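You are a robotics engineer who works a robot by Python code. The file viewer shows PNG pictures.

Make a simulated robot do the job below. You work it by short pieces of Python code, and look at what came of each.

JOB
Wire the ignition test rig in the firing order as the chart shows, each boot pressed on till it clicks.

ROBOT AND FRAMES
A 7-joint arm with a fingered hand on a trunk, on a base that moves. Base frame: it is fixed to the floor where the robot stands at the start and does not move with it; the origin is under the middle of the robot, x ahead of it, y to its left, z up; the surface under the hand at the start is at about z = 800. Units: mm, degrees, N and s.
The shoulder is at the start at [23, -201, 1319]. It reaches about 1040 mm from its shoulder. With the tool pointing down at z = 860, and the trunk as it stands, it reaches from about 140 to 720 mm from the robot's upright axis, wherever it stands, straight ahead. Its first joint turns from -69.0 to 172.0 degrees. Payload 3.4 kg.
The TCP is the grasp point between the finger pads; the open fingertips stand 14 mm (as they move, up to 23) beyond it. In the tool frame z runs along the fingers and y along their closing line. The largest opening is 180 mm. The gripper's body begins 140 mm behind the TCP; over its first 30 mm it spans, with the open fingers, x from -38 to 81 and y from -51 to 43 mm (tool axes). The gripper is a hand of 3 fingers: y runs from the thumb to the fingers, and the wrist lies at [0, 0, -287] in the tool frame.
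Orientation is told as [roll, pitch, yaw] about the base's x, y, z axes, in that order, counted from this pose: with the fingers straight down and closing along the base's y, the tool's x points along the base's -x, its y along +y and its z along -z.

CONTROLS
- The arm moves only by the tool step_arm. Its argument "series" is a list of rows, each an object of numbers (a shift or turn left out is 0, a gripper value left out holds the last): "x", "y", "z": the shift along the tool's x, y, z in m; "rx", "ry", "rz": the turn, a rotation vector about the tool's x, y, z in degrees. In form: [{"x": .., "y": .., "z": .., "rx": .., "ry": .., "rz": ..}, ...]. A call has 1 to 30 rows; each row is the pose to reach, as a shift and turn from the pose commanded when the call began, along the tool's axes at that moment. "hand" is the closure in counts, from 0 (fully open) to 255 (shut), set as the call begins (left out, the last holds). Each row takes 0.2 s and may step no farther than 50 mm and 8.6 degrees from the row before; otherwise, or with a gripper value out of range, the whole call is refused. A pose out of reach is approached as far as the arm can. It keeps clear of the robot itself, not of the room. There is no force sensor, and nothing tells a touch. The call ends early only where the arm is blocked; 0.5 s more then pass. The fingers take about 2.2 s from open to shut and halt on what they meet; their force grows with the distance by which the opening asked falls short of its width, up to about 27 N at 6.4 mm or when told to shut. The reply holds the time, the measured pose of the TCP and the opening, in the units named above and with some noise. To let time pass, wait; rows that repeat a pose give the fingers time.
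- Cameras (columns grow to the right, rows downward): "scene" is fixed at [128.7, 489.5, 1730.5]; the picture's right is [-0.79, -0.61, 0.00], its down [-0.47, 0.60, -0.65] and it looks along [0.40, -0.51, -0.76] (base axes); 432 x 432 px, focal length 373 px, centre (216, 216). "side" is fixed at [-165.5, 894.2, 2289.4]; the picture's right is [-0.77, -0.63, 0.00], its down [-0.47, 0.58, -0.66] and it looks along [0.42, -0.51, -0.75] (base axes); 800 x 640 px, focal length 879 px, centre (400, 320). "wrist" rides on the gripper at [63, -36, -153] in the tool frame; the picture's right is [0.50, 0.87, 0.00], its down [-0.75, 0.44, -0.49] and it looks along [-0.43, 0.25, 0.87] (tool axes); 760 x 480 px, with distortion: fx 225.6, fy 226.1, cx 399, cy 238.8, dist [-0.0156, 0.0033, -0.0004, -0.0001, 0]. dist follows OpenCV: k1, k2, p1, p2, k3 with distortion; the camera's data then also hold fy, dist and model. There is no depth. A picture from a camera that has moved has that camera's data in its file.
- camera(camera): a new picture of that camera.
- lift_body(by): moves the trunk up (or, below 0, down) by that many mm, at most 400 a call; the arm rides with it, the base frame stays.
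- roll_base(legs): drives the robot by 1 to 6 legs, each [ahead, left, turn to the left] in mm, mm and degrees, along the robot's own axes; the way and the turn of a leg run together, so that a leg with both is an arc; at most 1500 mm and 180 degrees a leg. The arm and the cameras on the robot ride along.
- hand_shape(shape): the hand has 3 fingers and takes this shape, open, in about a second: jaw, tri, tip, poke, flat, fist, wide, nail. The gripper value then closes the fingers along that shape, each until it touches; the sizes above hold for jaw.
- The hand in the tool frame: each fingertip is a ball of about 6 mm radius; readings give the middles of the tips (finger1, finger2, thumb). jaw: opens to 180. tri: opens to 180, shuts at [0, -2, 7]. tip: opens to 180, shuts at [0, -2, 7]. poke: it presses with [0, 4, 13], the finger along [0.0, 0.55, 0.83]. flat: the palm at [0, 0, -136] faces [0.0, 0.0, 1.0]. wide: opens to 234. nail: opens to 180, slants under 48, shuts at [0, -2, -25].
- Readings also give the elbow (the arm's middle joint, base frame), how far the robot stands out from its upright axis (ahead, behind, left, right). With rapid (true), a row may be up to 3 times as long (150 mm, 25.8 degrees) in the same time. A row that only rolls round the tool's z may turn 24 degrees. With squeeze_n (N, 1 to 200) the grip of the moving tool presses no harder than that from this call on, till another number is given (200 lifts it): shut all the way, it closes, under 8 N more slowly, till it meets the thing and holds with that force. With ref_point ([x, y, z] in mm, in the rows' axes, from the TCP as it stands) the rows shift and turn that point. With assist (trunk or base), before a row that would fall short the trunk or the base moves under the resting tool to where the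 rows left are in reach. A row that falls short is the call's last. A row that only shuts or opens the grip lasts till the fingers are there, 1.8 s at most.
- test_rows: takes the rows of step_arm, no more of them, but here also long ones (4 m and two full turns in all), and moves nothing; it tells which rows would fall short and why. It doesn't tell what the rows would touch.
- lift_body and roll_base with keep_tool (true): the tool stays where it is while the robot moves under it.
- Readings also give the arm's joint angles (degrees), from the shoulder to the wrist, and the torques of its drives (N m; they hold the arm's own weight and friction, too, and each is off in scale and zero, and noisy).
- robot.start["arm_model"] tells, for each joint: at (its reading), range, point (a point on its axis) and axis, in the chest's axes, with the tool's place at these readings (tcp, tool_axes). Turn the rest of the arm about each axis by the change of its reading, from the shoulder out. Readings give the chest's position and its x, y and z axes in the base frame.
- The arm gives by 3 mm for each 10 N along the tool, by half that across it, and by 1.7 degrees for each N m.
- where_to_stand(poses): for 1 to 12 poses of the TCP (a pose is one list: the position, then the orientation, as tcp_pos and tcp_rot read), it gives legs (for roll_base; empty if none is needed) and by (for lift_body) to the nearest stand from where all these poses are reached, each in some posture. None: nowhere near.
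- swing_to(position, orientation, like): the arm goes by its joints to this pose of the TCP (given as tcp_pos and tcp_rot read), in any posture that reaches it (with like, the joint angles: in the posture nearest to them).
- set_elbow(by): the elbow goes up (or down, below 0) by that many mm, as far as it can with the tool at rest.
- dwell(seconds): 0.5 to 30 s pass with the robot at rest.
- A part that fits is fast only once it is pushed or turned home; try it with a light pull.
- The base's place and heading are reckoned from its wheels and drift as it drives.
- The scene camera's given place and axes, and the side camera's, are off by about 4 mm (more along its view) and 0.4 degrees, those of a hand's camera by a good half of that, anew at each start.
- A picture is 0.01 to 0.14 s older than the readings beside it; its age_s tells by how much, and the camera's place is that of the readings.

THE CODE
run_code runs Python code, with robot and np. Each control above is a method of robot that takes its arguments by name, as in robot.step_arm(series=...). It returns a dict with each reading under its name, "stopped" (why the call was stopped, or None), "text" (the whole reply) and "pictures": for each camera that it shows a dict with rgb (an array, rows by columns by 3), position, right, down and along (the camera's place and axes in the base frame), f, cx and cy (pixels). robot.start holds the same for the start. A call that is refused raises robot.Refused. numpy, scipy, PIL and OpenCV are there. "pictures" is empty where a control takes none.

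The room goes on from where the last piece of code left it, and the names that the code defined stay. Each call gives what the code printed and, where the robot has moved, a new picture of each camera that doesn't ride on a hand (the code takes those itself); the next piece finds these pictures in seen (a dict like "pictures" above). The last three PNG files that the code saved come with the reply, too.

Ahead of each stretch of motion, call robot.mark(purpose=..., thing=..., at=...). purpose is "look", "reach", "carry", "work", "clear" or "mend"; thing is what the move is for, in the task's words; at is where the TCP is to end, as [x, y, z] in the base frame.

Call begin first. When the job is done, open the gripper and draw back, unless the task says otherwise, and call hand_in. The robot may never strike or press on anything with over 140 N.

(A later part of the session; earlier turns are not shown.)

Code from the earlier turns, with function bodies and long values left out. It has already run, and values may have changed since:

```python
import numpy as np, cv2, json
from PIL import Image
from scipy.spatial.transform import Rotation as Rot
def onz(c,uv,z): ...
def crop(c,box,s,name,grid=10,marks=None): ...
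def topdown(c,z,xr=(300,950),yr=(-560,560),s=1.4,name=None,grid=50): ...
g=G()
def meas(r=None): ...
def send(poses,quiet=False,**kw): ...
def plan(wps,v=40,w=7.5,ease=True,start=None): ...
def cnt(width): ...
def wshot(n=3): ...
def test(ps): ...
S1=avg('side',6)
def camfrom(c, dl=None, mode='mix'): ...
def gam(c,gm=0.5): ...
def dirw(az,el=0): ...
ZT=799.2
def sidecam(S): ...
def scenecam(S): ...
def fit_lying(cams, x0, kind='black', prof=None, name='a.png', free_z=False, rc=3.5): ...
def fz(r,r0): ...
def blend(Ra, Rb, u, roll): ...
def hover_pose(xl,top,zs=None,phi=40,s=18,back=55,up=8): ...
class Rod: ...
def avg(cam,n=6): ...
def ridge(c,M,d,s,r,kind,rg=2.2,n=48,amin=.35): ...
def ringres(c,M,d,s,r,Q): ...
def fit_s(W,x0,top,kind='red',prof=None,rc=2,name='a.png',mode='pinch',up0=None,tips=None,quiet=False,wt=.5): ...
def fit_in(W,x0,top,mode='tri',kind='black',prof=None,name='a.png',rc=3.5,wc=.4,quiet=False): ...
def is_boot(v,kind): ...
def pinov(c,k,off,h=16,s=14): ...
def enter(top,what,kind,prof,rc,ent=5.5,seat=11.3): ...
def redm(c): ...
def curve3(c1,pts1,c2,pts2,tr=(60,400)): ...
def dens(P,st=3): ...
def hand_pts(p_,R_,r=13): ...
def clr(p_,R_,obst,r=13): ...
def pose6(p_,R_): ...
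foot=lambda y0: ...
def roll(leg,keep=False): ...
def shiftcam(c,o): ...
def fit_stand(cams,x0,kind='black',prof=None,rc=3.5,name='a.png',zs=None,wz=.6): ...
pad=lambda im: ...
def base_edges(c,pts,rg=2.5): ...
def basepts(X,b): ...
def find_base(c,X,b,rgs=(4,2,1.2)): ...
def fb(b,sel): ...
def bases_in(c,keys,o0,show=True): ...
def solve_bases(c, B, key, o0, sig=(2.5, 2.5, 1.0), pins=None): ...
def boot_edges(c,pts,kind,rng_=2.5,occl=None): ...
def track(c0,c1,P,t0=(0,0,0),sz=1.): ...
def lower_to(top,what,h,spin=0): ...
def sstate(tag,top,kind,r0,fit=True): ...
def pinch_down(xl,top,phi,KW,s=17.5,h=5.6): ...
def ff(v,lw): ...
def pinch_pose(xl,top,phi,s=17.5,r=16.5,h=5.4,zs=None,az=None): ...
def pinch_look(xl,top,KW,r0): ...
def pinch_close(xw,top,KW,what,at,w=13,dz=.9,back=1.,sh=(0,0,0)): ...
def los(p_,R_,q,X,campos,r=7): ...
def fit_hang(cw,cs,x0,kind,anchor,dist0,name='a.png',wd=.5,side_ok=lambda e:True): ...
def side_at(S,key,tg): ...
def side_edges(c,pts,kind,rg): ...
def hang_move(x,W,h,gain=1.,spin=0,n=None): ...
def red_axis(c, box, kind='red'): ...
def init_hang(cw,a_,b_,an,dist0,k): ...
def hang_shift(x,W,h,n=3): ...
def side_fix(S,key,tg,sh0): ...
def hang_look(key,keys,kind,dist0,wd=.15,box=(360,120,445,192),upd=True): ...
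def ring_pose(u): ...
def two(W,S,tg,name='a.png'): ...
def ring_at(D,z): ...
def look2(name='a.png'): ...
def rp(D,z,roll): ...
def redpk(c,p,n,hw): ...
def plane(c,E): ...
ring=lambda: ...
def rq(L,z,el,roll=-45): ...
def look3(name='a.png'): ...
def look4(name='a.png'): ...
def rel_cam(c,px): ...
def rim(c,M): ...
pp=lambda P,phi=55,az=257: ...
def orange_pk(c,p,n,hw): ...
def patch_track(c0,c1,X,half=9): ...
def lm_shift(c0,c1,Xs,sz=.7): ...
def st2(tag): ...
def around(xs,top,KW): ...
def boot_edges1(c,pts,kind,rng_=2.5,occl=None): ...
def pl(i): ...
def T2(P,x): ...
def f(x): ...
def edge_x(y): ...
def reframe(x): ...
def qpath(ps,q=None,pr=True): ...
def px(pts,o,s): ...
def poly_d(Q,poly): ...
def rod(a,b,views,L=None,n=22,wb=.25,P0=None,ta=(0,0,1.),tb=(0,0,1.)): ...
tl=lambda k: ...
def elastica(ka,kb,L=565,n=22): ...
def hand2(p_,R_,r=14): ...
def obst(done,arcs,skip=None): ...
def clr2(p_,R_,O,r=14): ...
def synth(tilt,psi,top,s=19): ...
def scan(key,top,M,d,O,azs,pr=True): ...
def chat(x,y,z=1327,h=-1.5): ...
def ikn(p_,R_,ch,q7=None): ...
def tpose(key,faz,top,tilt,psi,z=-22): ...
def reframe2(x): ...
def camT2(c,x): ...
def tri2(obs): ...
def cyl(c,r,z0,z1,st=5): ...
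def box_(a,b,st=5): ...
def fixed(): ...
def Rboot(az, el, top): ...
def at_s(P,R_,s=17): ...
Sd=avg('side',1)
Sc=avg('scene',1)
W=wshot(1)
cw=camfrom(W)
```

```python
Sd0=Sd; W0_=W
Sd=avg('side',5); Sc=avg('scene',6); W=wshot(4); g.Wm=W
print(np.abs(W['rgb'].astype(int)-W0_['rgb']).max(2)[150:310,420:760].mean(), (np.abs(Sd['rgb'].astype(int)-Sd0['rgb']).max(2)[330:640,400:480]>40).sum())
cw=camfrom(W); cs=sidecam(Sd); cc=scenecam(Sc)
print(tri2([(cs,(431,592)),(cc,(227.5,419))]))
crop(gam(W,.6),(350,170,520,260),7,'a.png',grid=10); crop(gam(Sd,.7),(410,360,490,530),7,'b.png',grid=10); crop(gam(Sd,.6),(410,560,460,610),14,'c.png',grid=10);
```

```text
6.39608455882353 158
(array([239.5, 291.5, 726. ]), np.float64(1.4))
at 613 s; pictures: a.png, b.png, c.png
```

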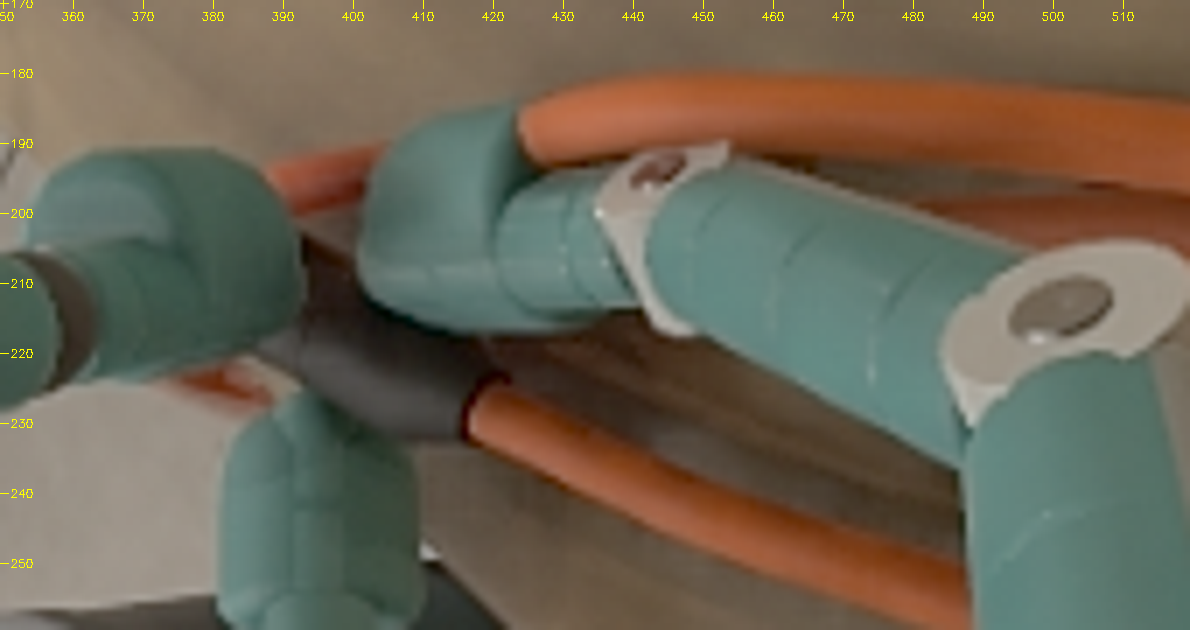

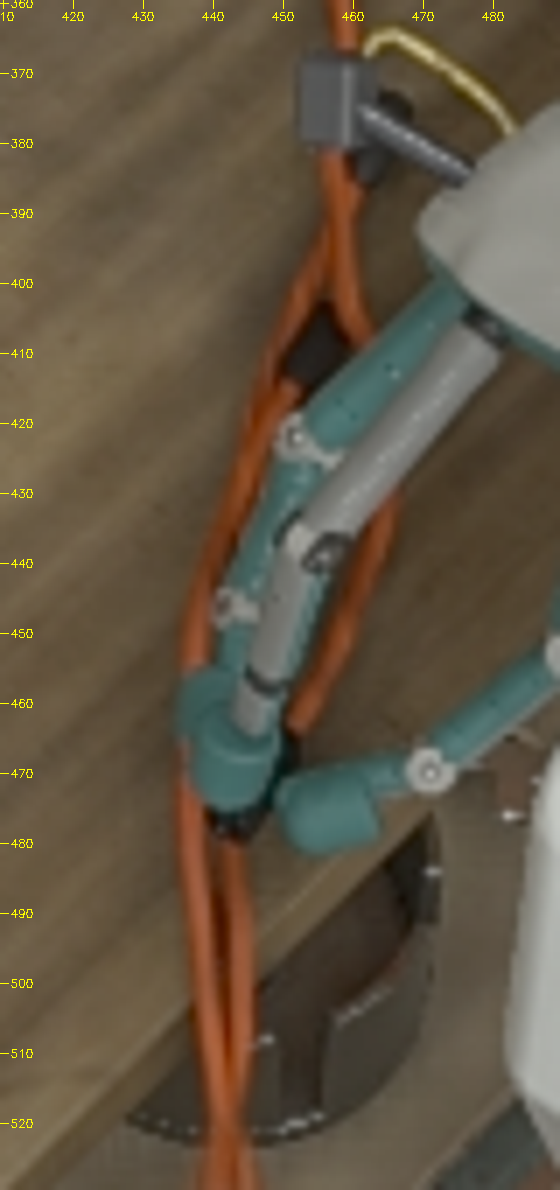

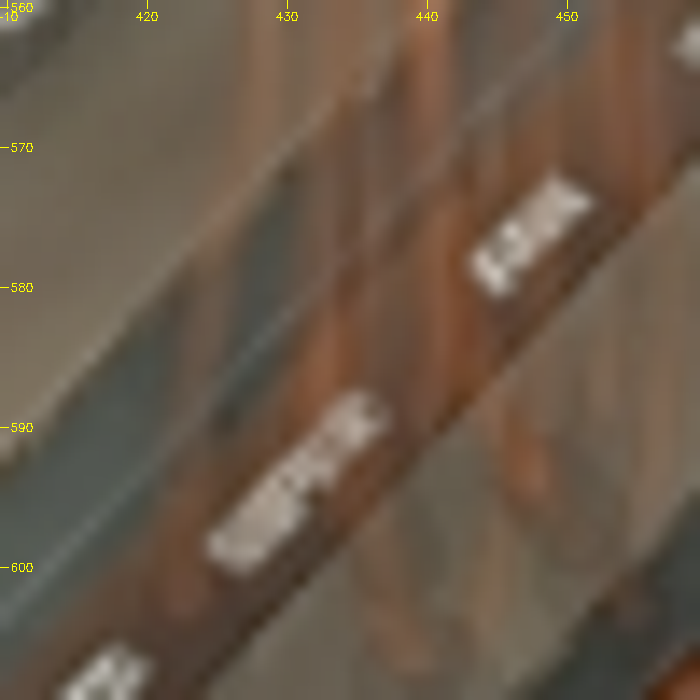

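```python
sE=px([(290,390),(262,440),(228,510),(197,600),(190,700),(187,780),(194,880),(205,980),(222,1080)],(410,360),7)
sD=px([(322,250),(285,320),(250,410),(225,500),(222,600),(226,720),(232,840),(240,920),(240,1000),(235,1080)],(410,360),7)
wE=[(655,211),(600,200),(560,194),(500,188),(470,186),(445,185.5),(425,188),(400,193.5),(390,196)]
wD=[(755,203),(700,196),(620,191),(540,201),(500,202),(482,201),(398,208),(383,226),(375,223)]
print(curve3(cw,wE,cs,sE).round(1)); print(curve3(cw,wD,cs,sD).round(1))
pm,Rm=meas(); print((pm+np.array(g.last['fingertips'])@Rm.T).round(1), (pm+Rm@g.M).round(1),cw['position'].round())
for nm,c_ in(('old',W0_),('new',W)):
    v=c_['rgb'][205:215,650:675].astype(float).mean(0); print(nm,(v[:,0]-v[:,2]).round().astype(int).tolist())
```

```text
[[415.5  -4.8 806.4   0. ]
 [428.3  16.5 656.2   0. ]
 [404.3  29.9 824.1   0. ]
 [394.8  64.3 801.    0. ]
 [387.8  74.1 822.9   0.1]
 [384.9  63.4 870.8   0. ]
 [381.8  62.4 885.8   0. ]
 [359.6 120.  825.    0. ]
 [353.3 128.2 824.8   0.1]]
[[476.2 -73.3 621.9   0. ]
 [420.3  -7.4 836.9   0. ]
 [420.3  10.6 791.9   0.1]
 [399.4  44.9 765.7   0. ]
 [386.4  63.8 785.3   0. ]
 [381.9  70.7 799.8   0.1]
 [350.  114.2 827.2   0.1]
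 [303.9 165.4 770.5   1.4]
 [309.  162.6 788.6   0.1]]
[[356.1 107.9 823.2]
 [331.5 110.3 822.1]
 [345.  117.  833.1]] [344.6 128.1 820.3] [393.  14. 961.]
old [100, 99, 98, 96, 94, 93, 91, 88, 85, 82, 76, 66, 50, 30, 14, 6, 6, 6, 6, 6, 6, 6, 6, 6, 6]
new [82, 81, 79, 76, 71, 62, 46, 29, 15, 10, 9, 9, 8, 8, 9, 8, 8, 8, 8, 8, 8, 7, 7, 8, 8]
at 613 s; pictures: none, as the robot has not moved
```

```python
p0=g.p.copy(); R_=g.R; r0=g.last; g.r0=r0
robot.mark(purpose="mend",thing="two loose plug leads hanging over the bench edge: pin them",at=list((p0+[2,-2,-12]).round()))
send([(p0+[1,-1,-4],R_),(p0+[2,-2,-8],R_),(p0+[2,-2,-10.5],R_),(p0+[2,-2,-11.5],R_)],quiet=True)
W=wshot(1); pm,Rm=meas(); print('F',fz(g.last,r0).round(1),'err',(pm-g.p).round(1),(pm+np.array(g.last['fingertips'])@Rm.T-[0,0,ZT]).round(1),g.last['gripper_width'])
crop(gam(W,.7),(340,150,760,310),3,'a.png',grid=20);
```

```text
F [-0.8 -0.1  5.5] err [-0.9 -0.9  2.3] [[355.3 107.   15.3]
 [330.5 109.1  14.6]
 [345.  118.6  26.5]] 9.0
at 615 s; pictures: scene, side, a.png
```

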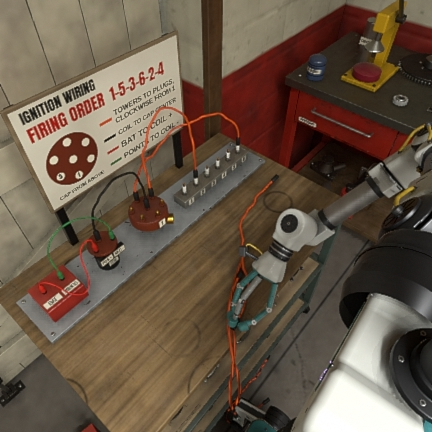

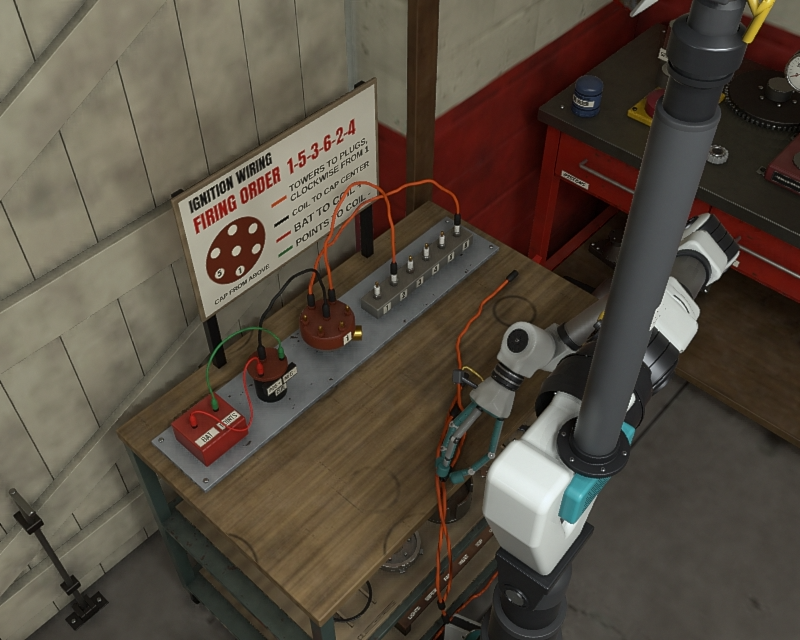

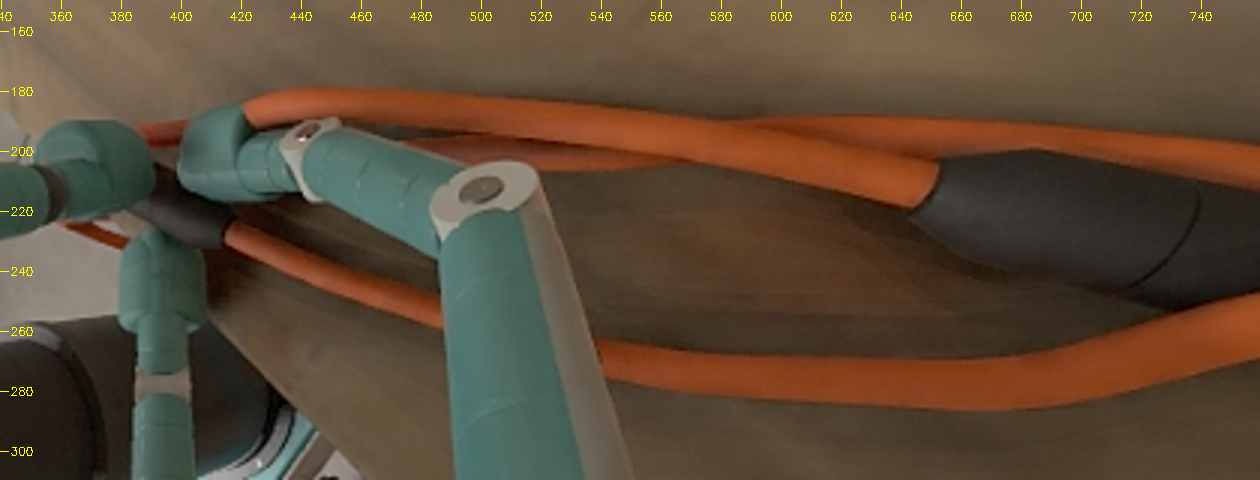

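```python
p1=g.p-[0,0,1.2]; h=dirw(-48)
robot.mark(purpose="mend",thing="two loose plug leads: drag back onto the bench",at=[590,50,819])
send([(p1,R_)]+[(p1+h*s_,R_) for s_ in(4,12,22,33,42,46)],quiet=True)
W=wshot(1); pm,Rm=meas(); print('F',fz(g.last,r0).round(1),'err',(pm-g.p).round(1),(pm+np.array(g.last['fingertips'])@Rm.T-[0,0,ZT]).round(1),g.last['gripper_width'])
crop(gam(W,.7),(340,150,760,310),3,'a.png',grid=20);
```

```text
F [0.1 2.9 0. ] err [-0.3 -0.4 -0.8] [[386.2  72.8  13.3]
 [361.6  74.7   7.9]
 [376.9  85.1  23.4]] 8.9
at 617 s; pictures: scene, side, a.png
```

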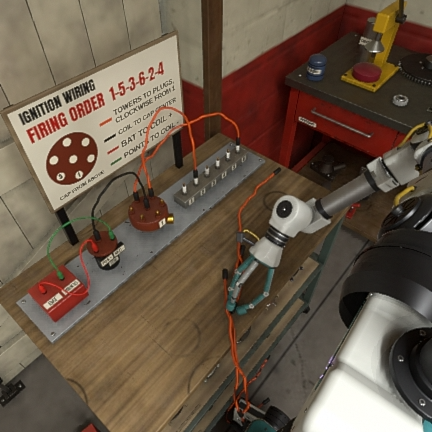

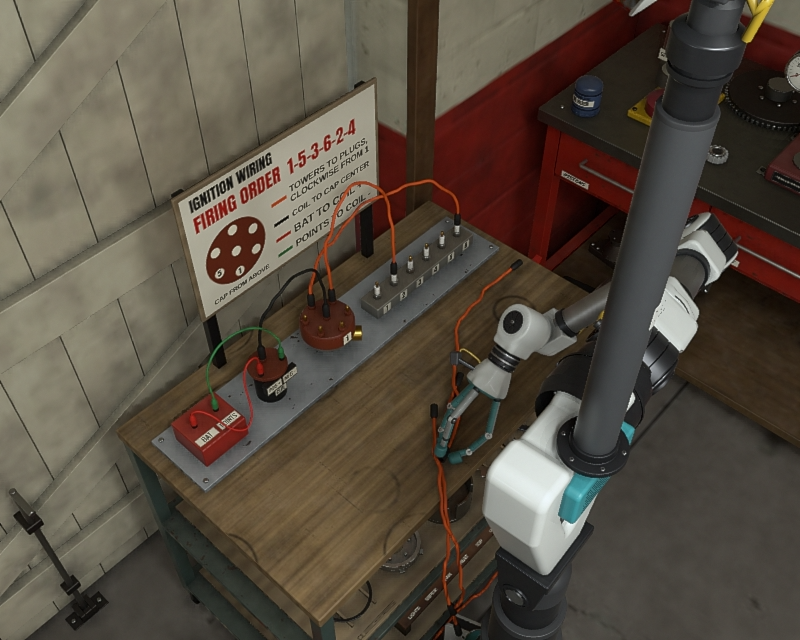

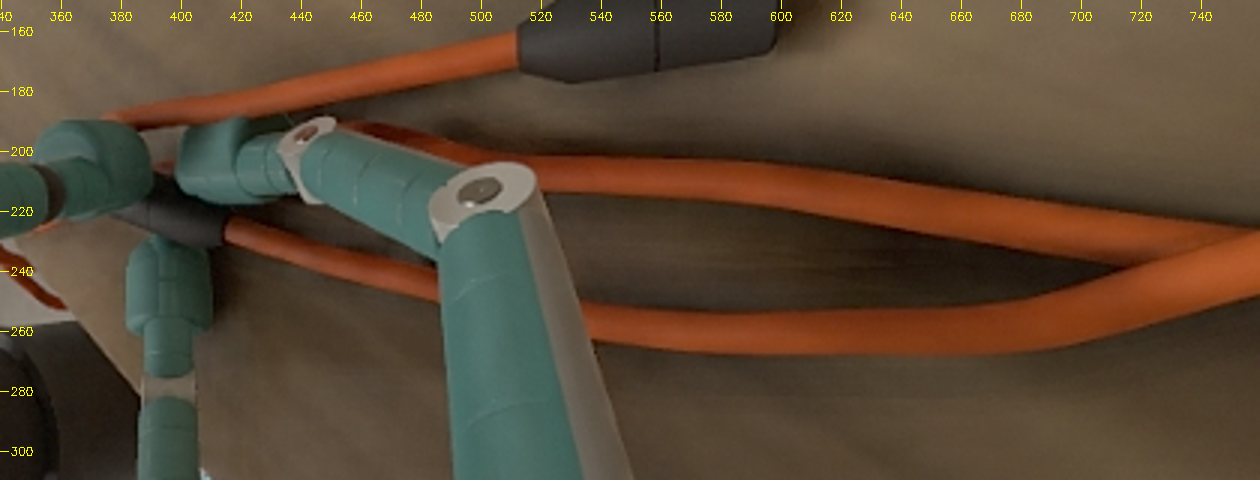

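```python
a=crop(gam(seen['side'],.6),(410,390,490,640),4,None,grid=0); S1=avg('side',1); b=crop(gam(S1,.6),(410,390,490,640),4,None,grid=0); Sc=avg('scene',1); c_=crop(gam(Sc,.6),(205,262,273,432),6,None,grid=0)[:1000]
Image.fromarray(np.hstack([a,b,c_])).save('b.png'); W=wshot(1); Image.fromarray(gam(W,.7)['rgb']).save('a.png'); cw=camfrom(W)
print([onz(cw,u,ZT+8).round() for u in((513,165),(598,155))])
```

```text
[array([441.,  23., 807.]), array([459.,  -9., 807.])]
at 619 s; pictures: b.png, a.png
```

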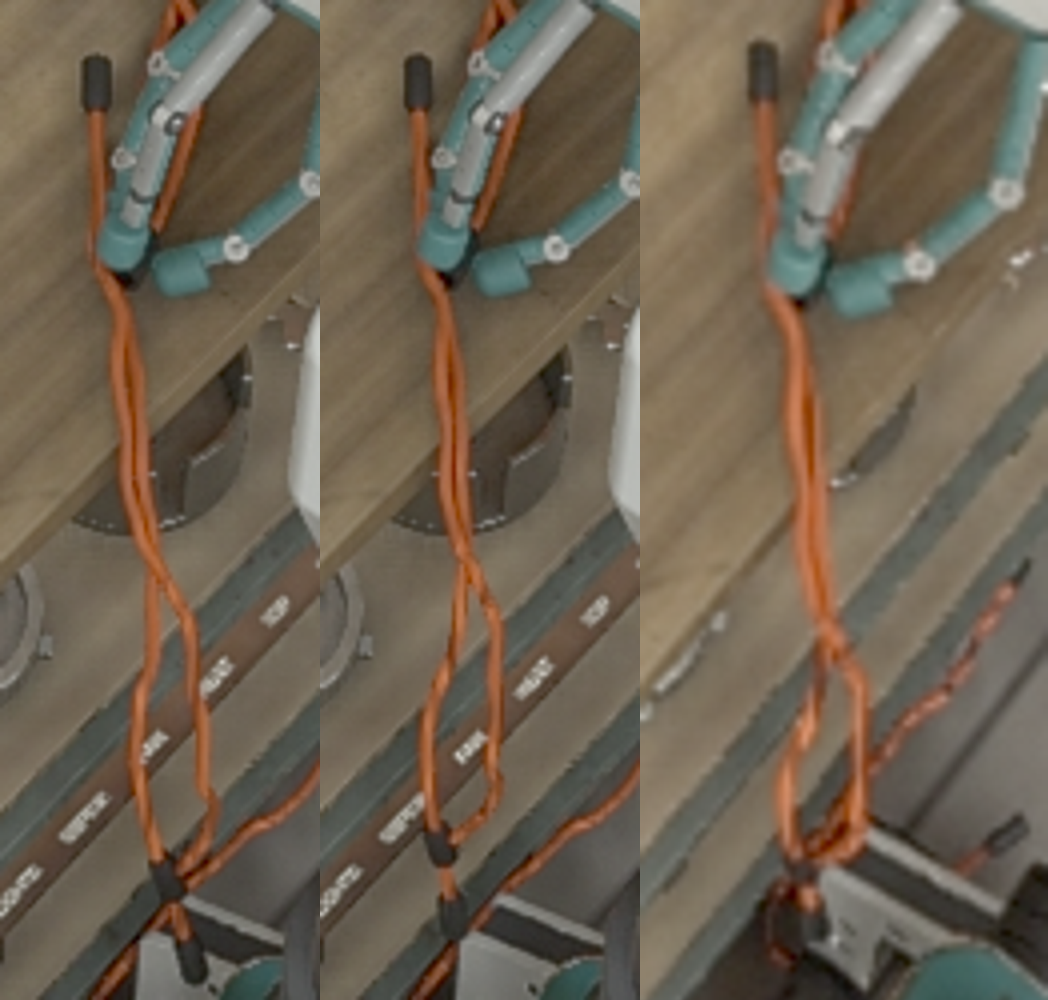

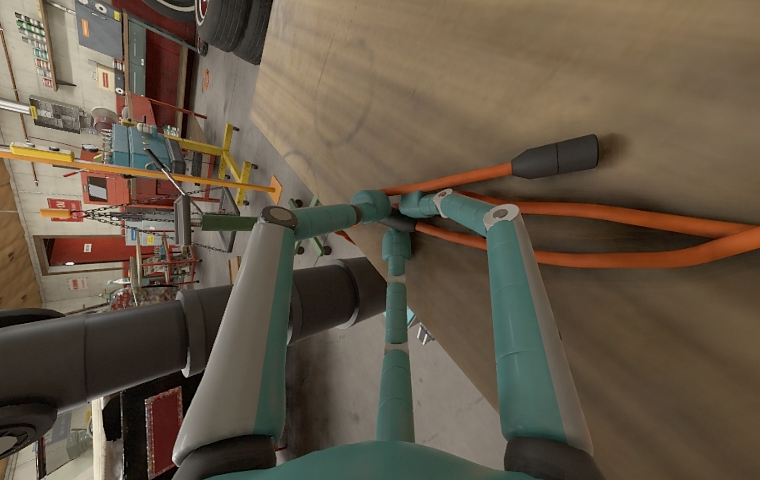

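```python
a=crop(gam(Sd,.7),(425,300,505,480),5,None,grid=20); b=crop(gam(S1,.7),(425,300,505,480),5,None,grid=20); Image.fromarray(np.hstack([a,b])).save('a.png')
crop(gam(W,.55),(360,170,500,250),8,'b.png',grid=10); print(g.last['fingertips'], fz(robot.camera(camera='wrist') if False else g.last,r0))
```

```text
[[10.9, 2.5, 6.5], [-13.8, 7.3, 9.3], [0.1, -12.4, 7.6]] [0.07612668 2.92006178 0.0251761 ]
at 619 s; pictures: a.png, b.png
```

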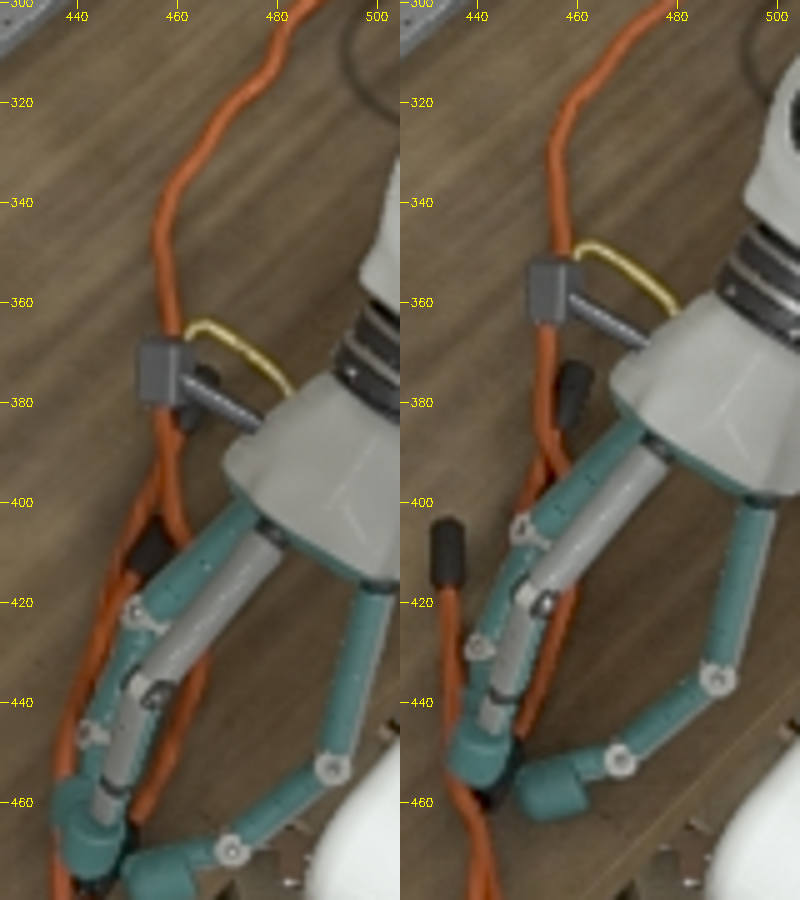

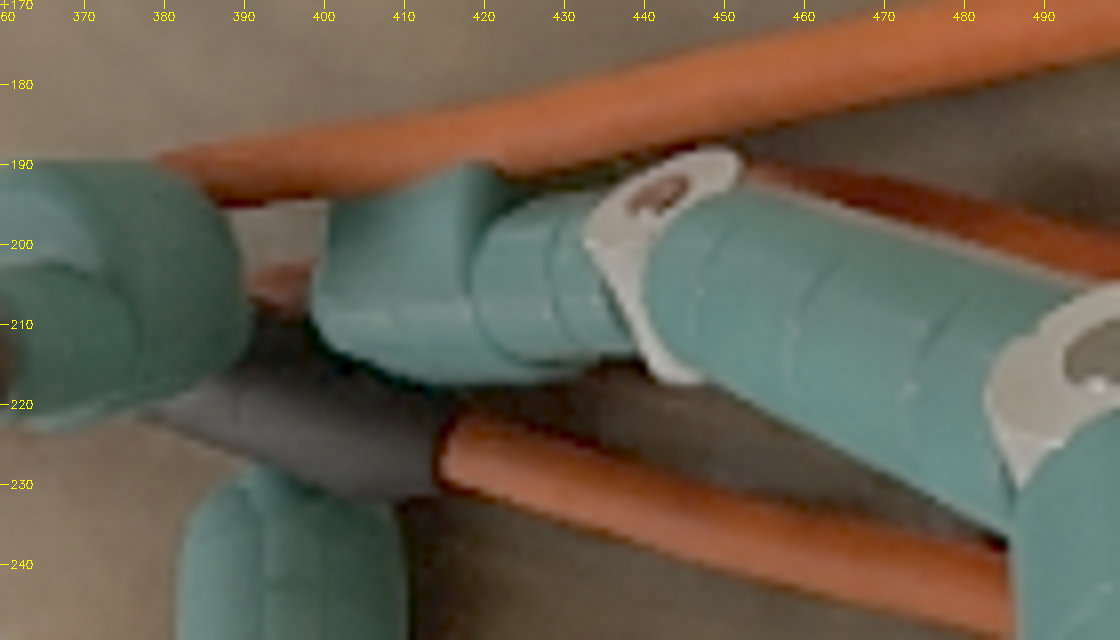

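```python
cs=sidecam(S1); xE=fit_lying([cw,cs],[459,-9,ZT+8,-61,0],name='a.png',free_z=True)
ph,Rh,pg=hover_pose(np.r_[xE[:2],ZT+8,xE[3],0],1,phi=44,s=18.5); print(ph,pg)
R_=g.R; p0=g.p.copy(); b=dirw(255)
tw=np.degrees(Rot.from_matrix(blend(R_,Rh,(1,0),0).T@Rh).as_rotvec()[2]); print(tw)
wps=[(p0+b*12+[0,0,3],R_),(p0+b*26+[0,0,18],R_),(p0+b*34+[5,0,55],blend(R_,Rh,.12,tw)),(np.array([400,40,890.]),blend(R_,Rh,.55,tw)),(ph,Rh)]
ps=plan(wps,30,7.8); print(len(ps)); qpath(ps); test(ps+[(pg,Rh)]);
```

```text
mouth [460.1  -6.4 805.7] az,el [-52.5  -8.7] tail [438.8  21.3 811.1] [164, 26]
[424.41906248  40.08299009 864.90621038] [448.4917233    8.68565757 818.7       ]
-1.4470734430249068
14
[[  26   81  -79  106  -43   32 -112    0]
 [  29   90  -76  117  -63   29  -89    0]
 [  35   88  -70  127 -106   37  -41    0]
 [  39   80  -66  137 -131   61  -14    0]
 [  41   66  -68  141 -146   88   -3    0]
 [  41   51  -73  138 -159  111    1    0]
 [  72   34 -113  127 -145  113   30    0]] [  74   31 -117  125 -143  113   33    0]
every row is in reach
fingertips at the last pose, as now bent (base frame): [[460.0, -1.0, 821.0], [439.0, -2.0, 806.0], [459.0, 12.0, 808.0]]
at 619 s; pictures: scene, side, a.png
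```

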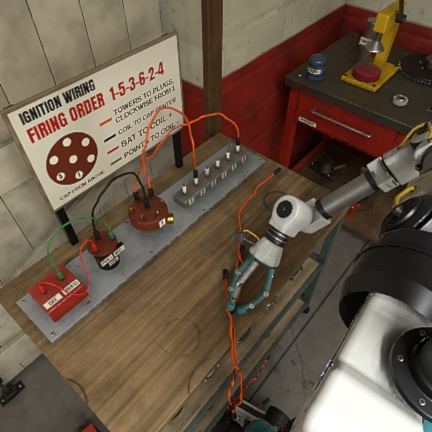

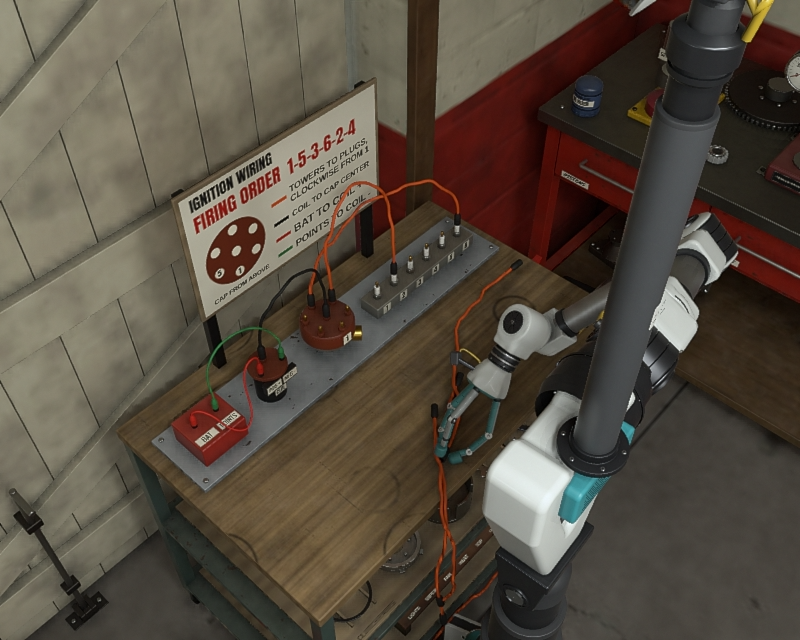

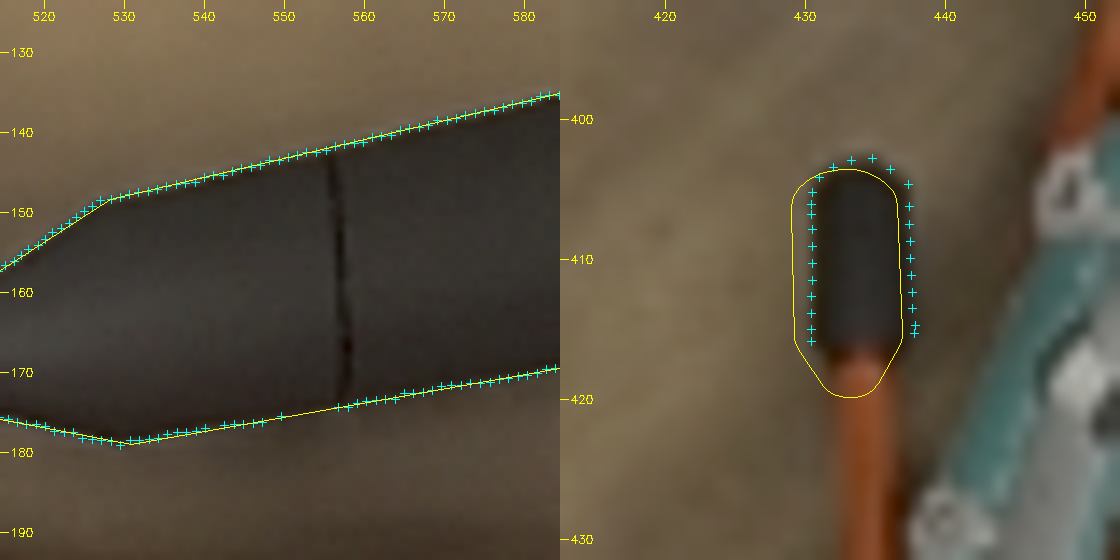

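```python
ph,Rh,pg=hover_pose(np.r_[xE[:2],ZT+8,xE[3],0],1,phi=50,s=18.5,back=45,up=6)
wps=[(p0+b*12+[0,0,3],R_),(p0+b*26+[0,0,18],R_),(p0+b*34+[5,0,55],blend(R_,Rh,.12,tw)),(np.array([402,36,888.]),blend(R_,Rh,.55,tw)),(ph,Rh)]
ps=[(p0+[0,0,.5],R_)]+plan(wps,30,7.8)
robot.mark(purpose="mend",thing="hanging plug lead: reach its free boot",at=list(pg.round()))
send(ps,hand=cnt(24),squeeze_n=8)
W=wshot(2); cw=camfrom(W); Image.fromarray(gam(W,.75)['rgb']).save('b.png')
xl=fit_lying([cw],np.r_[xE[:2],ZT+8,xE[3],0],name='a.png',free_z=True)
```

```text
t 623.0 pos [432.2  29.1 859.7] err [ 0.7 -1.7  0.5] rot [ 0.1  0.1 -0.2] w 23.4 stop None
  q [52.5, 43.9, -88.0, 128.4, -156.2, 115.8, 9.4] tau [15.97, 5.03, 6.84, 5.36, 0.62, -0.02, 0.13] elbow [309.9, -173.4, 1147.0] tips [[16.1, 10.4, 8.2], [-16.1, 8.9, 7.0], [0.1, -18.2, 6.7]] chest [66.1, 272.3, 1328.7]
mouth [460.1  -6.4 807.2] az,el [-52.8  -0. ] tail [438.7  21.7 807.2] [0]
at 624 s; pictures: scene, side, b.png, a.png
```

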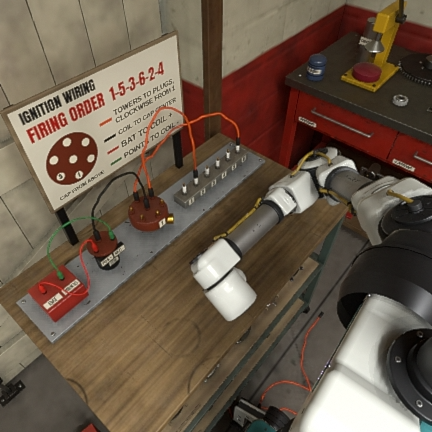

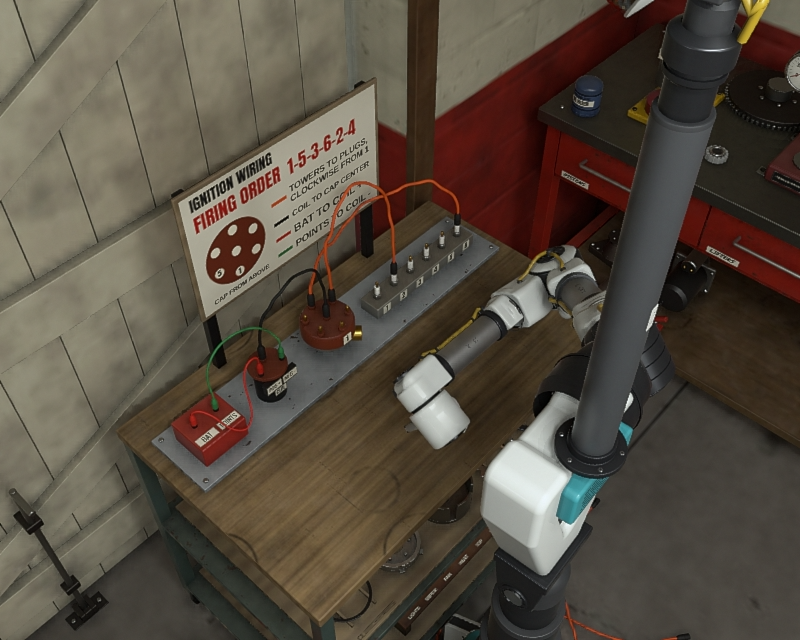

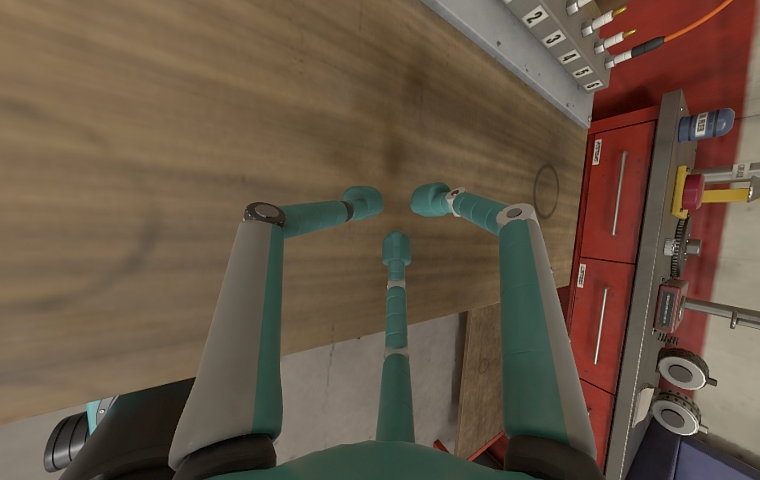

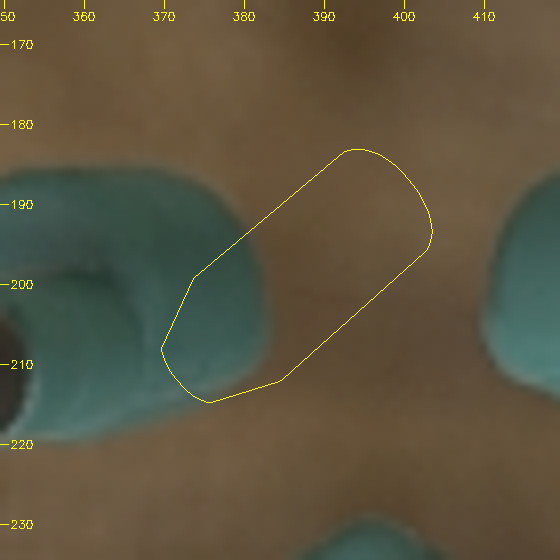

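```python
Sd=avg('side',3); Sc=avg('scene',5); W=wshot(2)
crop(gam(Sc,.75),(200,290,360,432),6,'a.png',grid=20); crop(gam(Sd,.75),(400,470,720,640),4,'b.png',grid=20); Image.fromarray(gam(W,.6)['rgb']).save('c.png')
st=robot.start['pictures']; print(st.keys()); print(g.last['stands out'])
```

```text
dict_keys(['scene', 'wrist', 'side'])
[402.0, 277.0, 269.0, 518.0]
at 625 s; pictures: a.png, b.png, c.png
```

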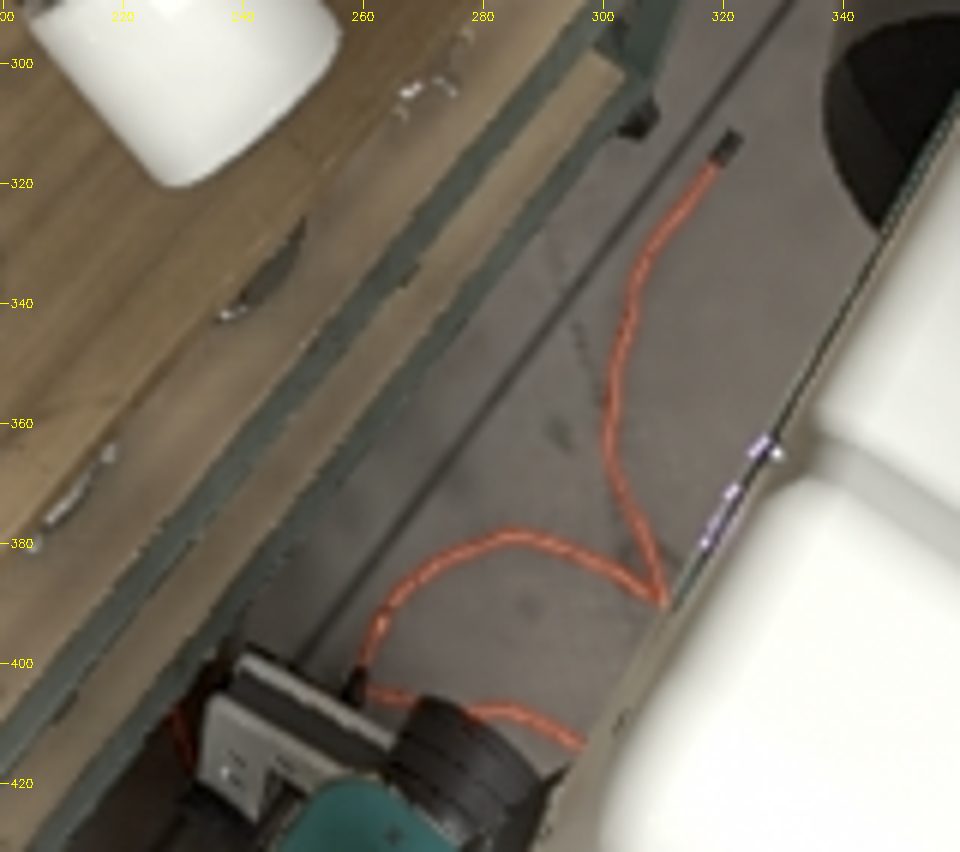

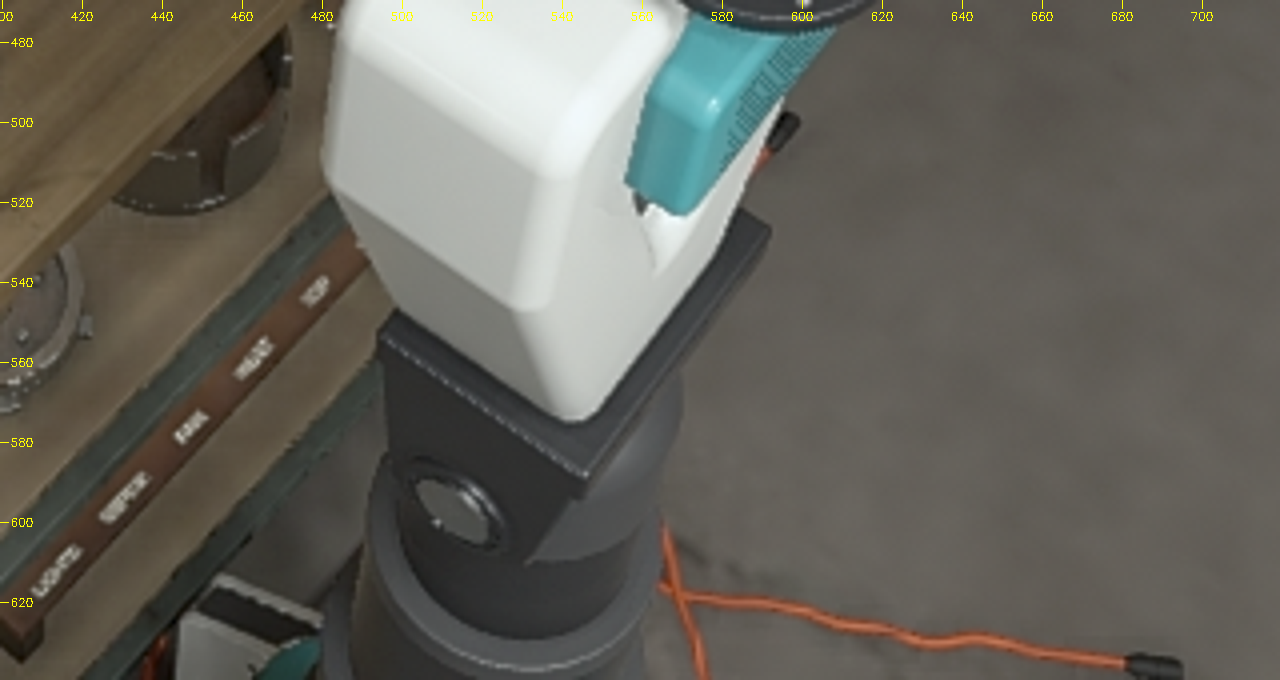

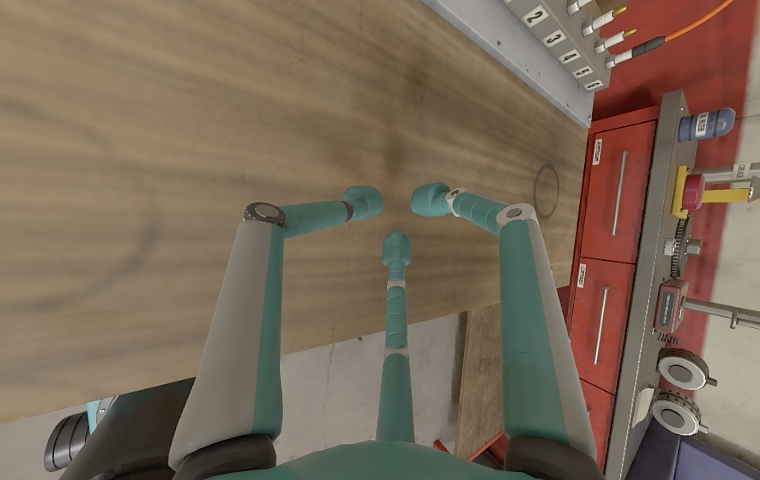

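```python
cs=sidecam(Sd); cc=scenecam(Sc)
print([onz(cc,u,5).round() for u in((321,314),(259,404),(310,390),(296,414),(230,410),(235,400),(306,311))],[onz(cs,u,5).round() for u in((688,636),(595,503),(570,618),(575,640),(438,632))])
a=topdown(cc,5,(-350,600),(-750,350),.9,None,100); b=topdown(cs,5,(-350,600),(-750,350),.9,None,100); Image.fromarray(np.hstack([a[:,:],b[:,:]])).save('a.png')
S2=avg('scene',3); S3=avg('side',2); print((np.abs(S2['rgb'].astype(int)-Sc['rgb']).max(2)>40).sum(),(np.abs(S3['rgb'].astype(int)-Sd['rgb']).max(2)>40).sum())
crop(st['side'],(330,440,480,540),8,'b.png',grid=0); Image.fromarray(st['side']['rgb']).save('c.png')
```

```text
[array([ 208., -509.,    5.]), array([237.,  25.,   5.]), array([  88., -155.,    5.]), array([ 92., -34.,   5.]), array([323., 117.,   5.]), array([328.,  73.,   5.]), array([ 275., -479.,    5.])] [array([-186., -304.,    5.]), array([ 205., -504.,    5.]), array([  85., -156.,    5.]), array([  44., -112.,    5.]), array([342.,  92.,   5.])]
0 0
at 625 s; pictures: a.png, b.png, c.png
```

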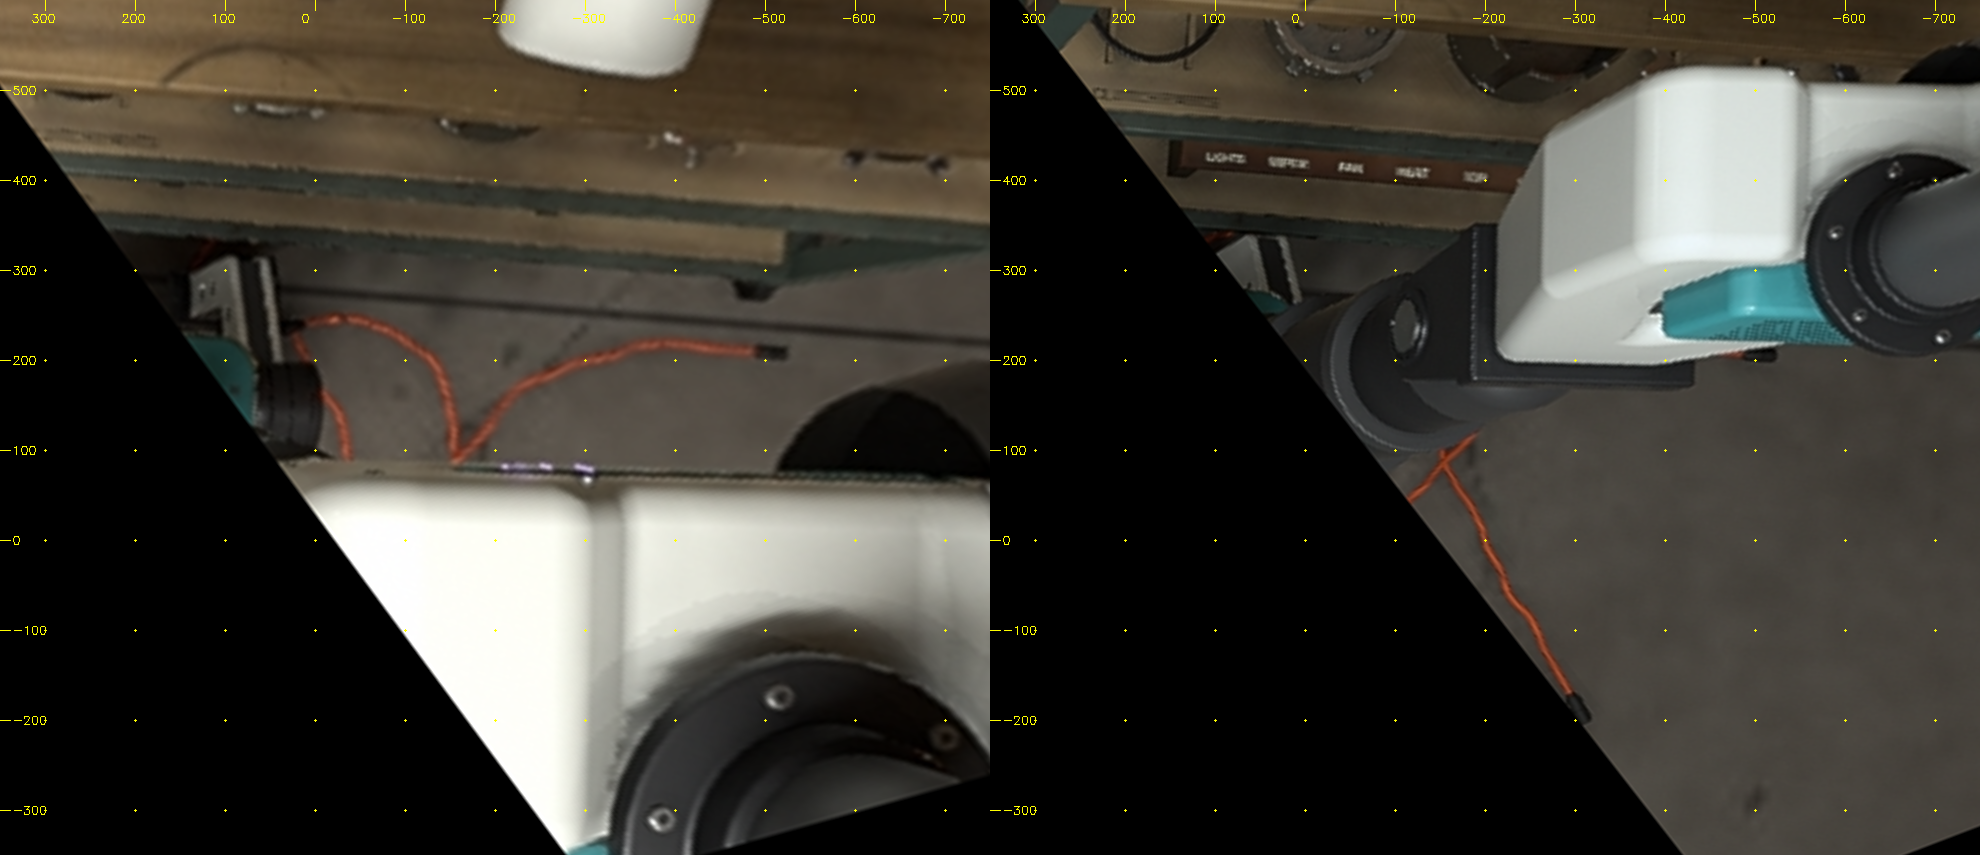

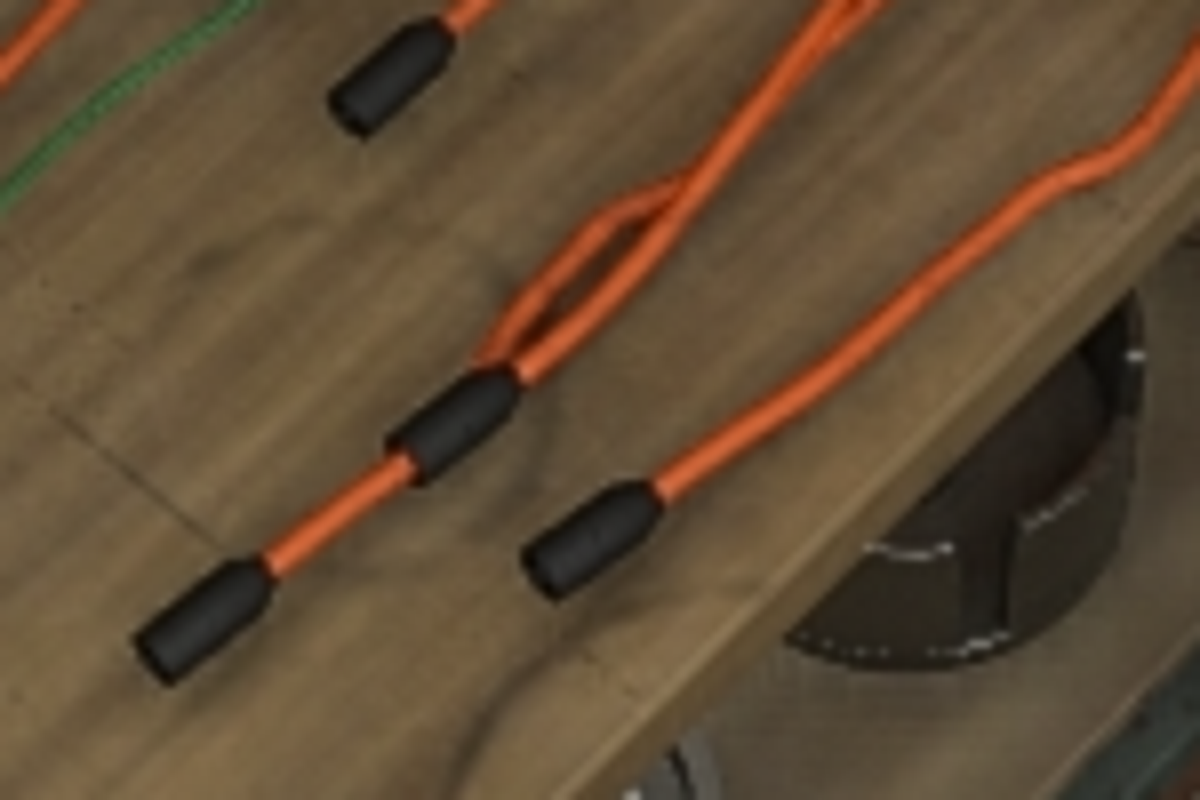

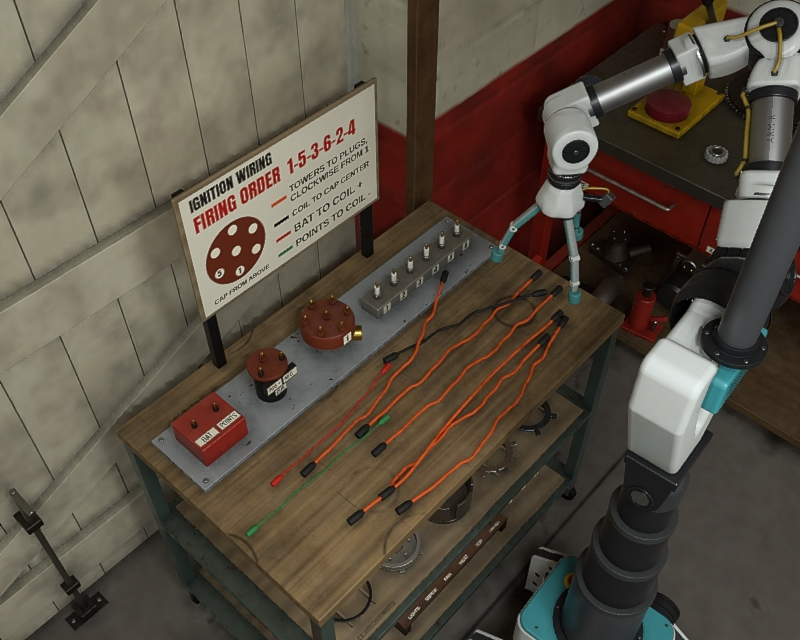

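```python
ims=[]
for Wx in (g.W1,g.Wm,W):
    ims.append(topdown(camfrom(Wx),0,(-1600,900),(-1300,1700),.22,None,500))
Image.fromarray(np.hstack(ims)).save('a.png'); Image.fromarray(gam(st['wrist'],.8)['rgb']).save('b.png'); Image.fromarray(gam(g.Wm,.7)['rgb']).save('c.png')
for P in([200,-300,15],[100,-100,15],[330,100,15]):
    print(robot.where_to_stand(poses=[P+[0,0,0]])['text'])
```

```text
legs: [[0.0, -225.0, 0.0]]
by: -400.0
legs: [[-75.0, -75.0, 0.0]]
by: -400.0
legs: [[0.0, 150.0, 0.0]]
by: -400.0
at 625 s; pictures: scene, side, a.png, b.png, c.png
```

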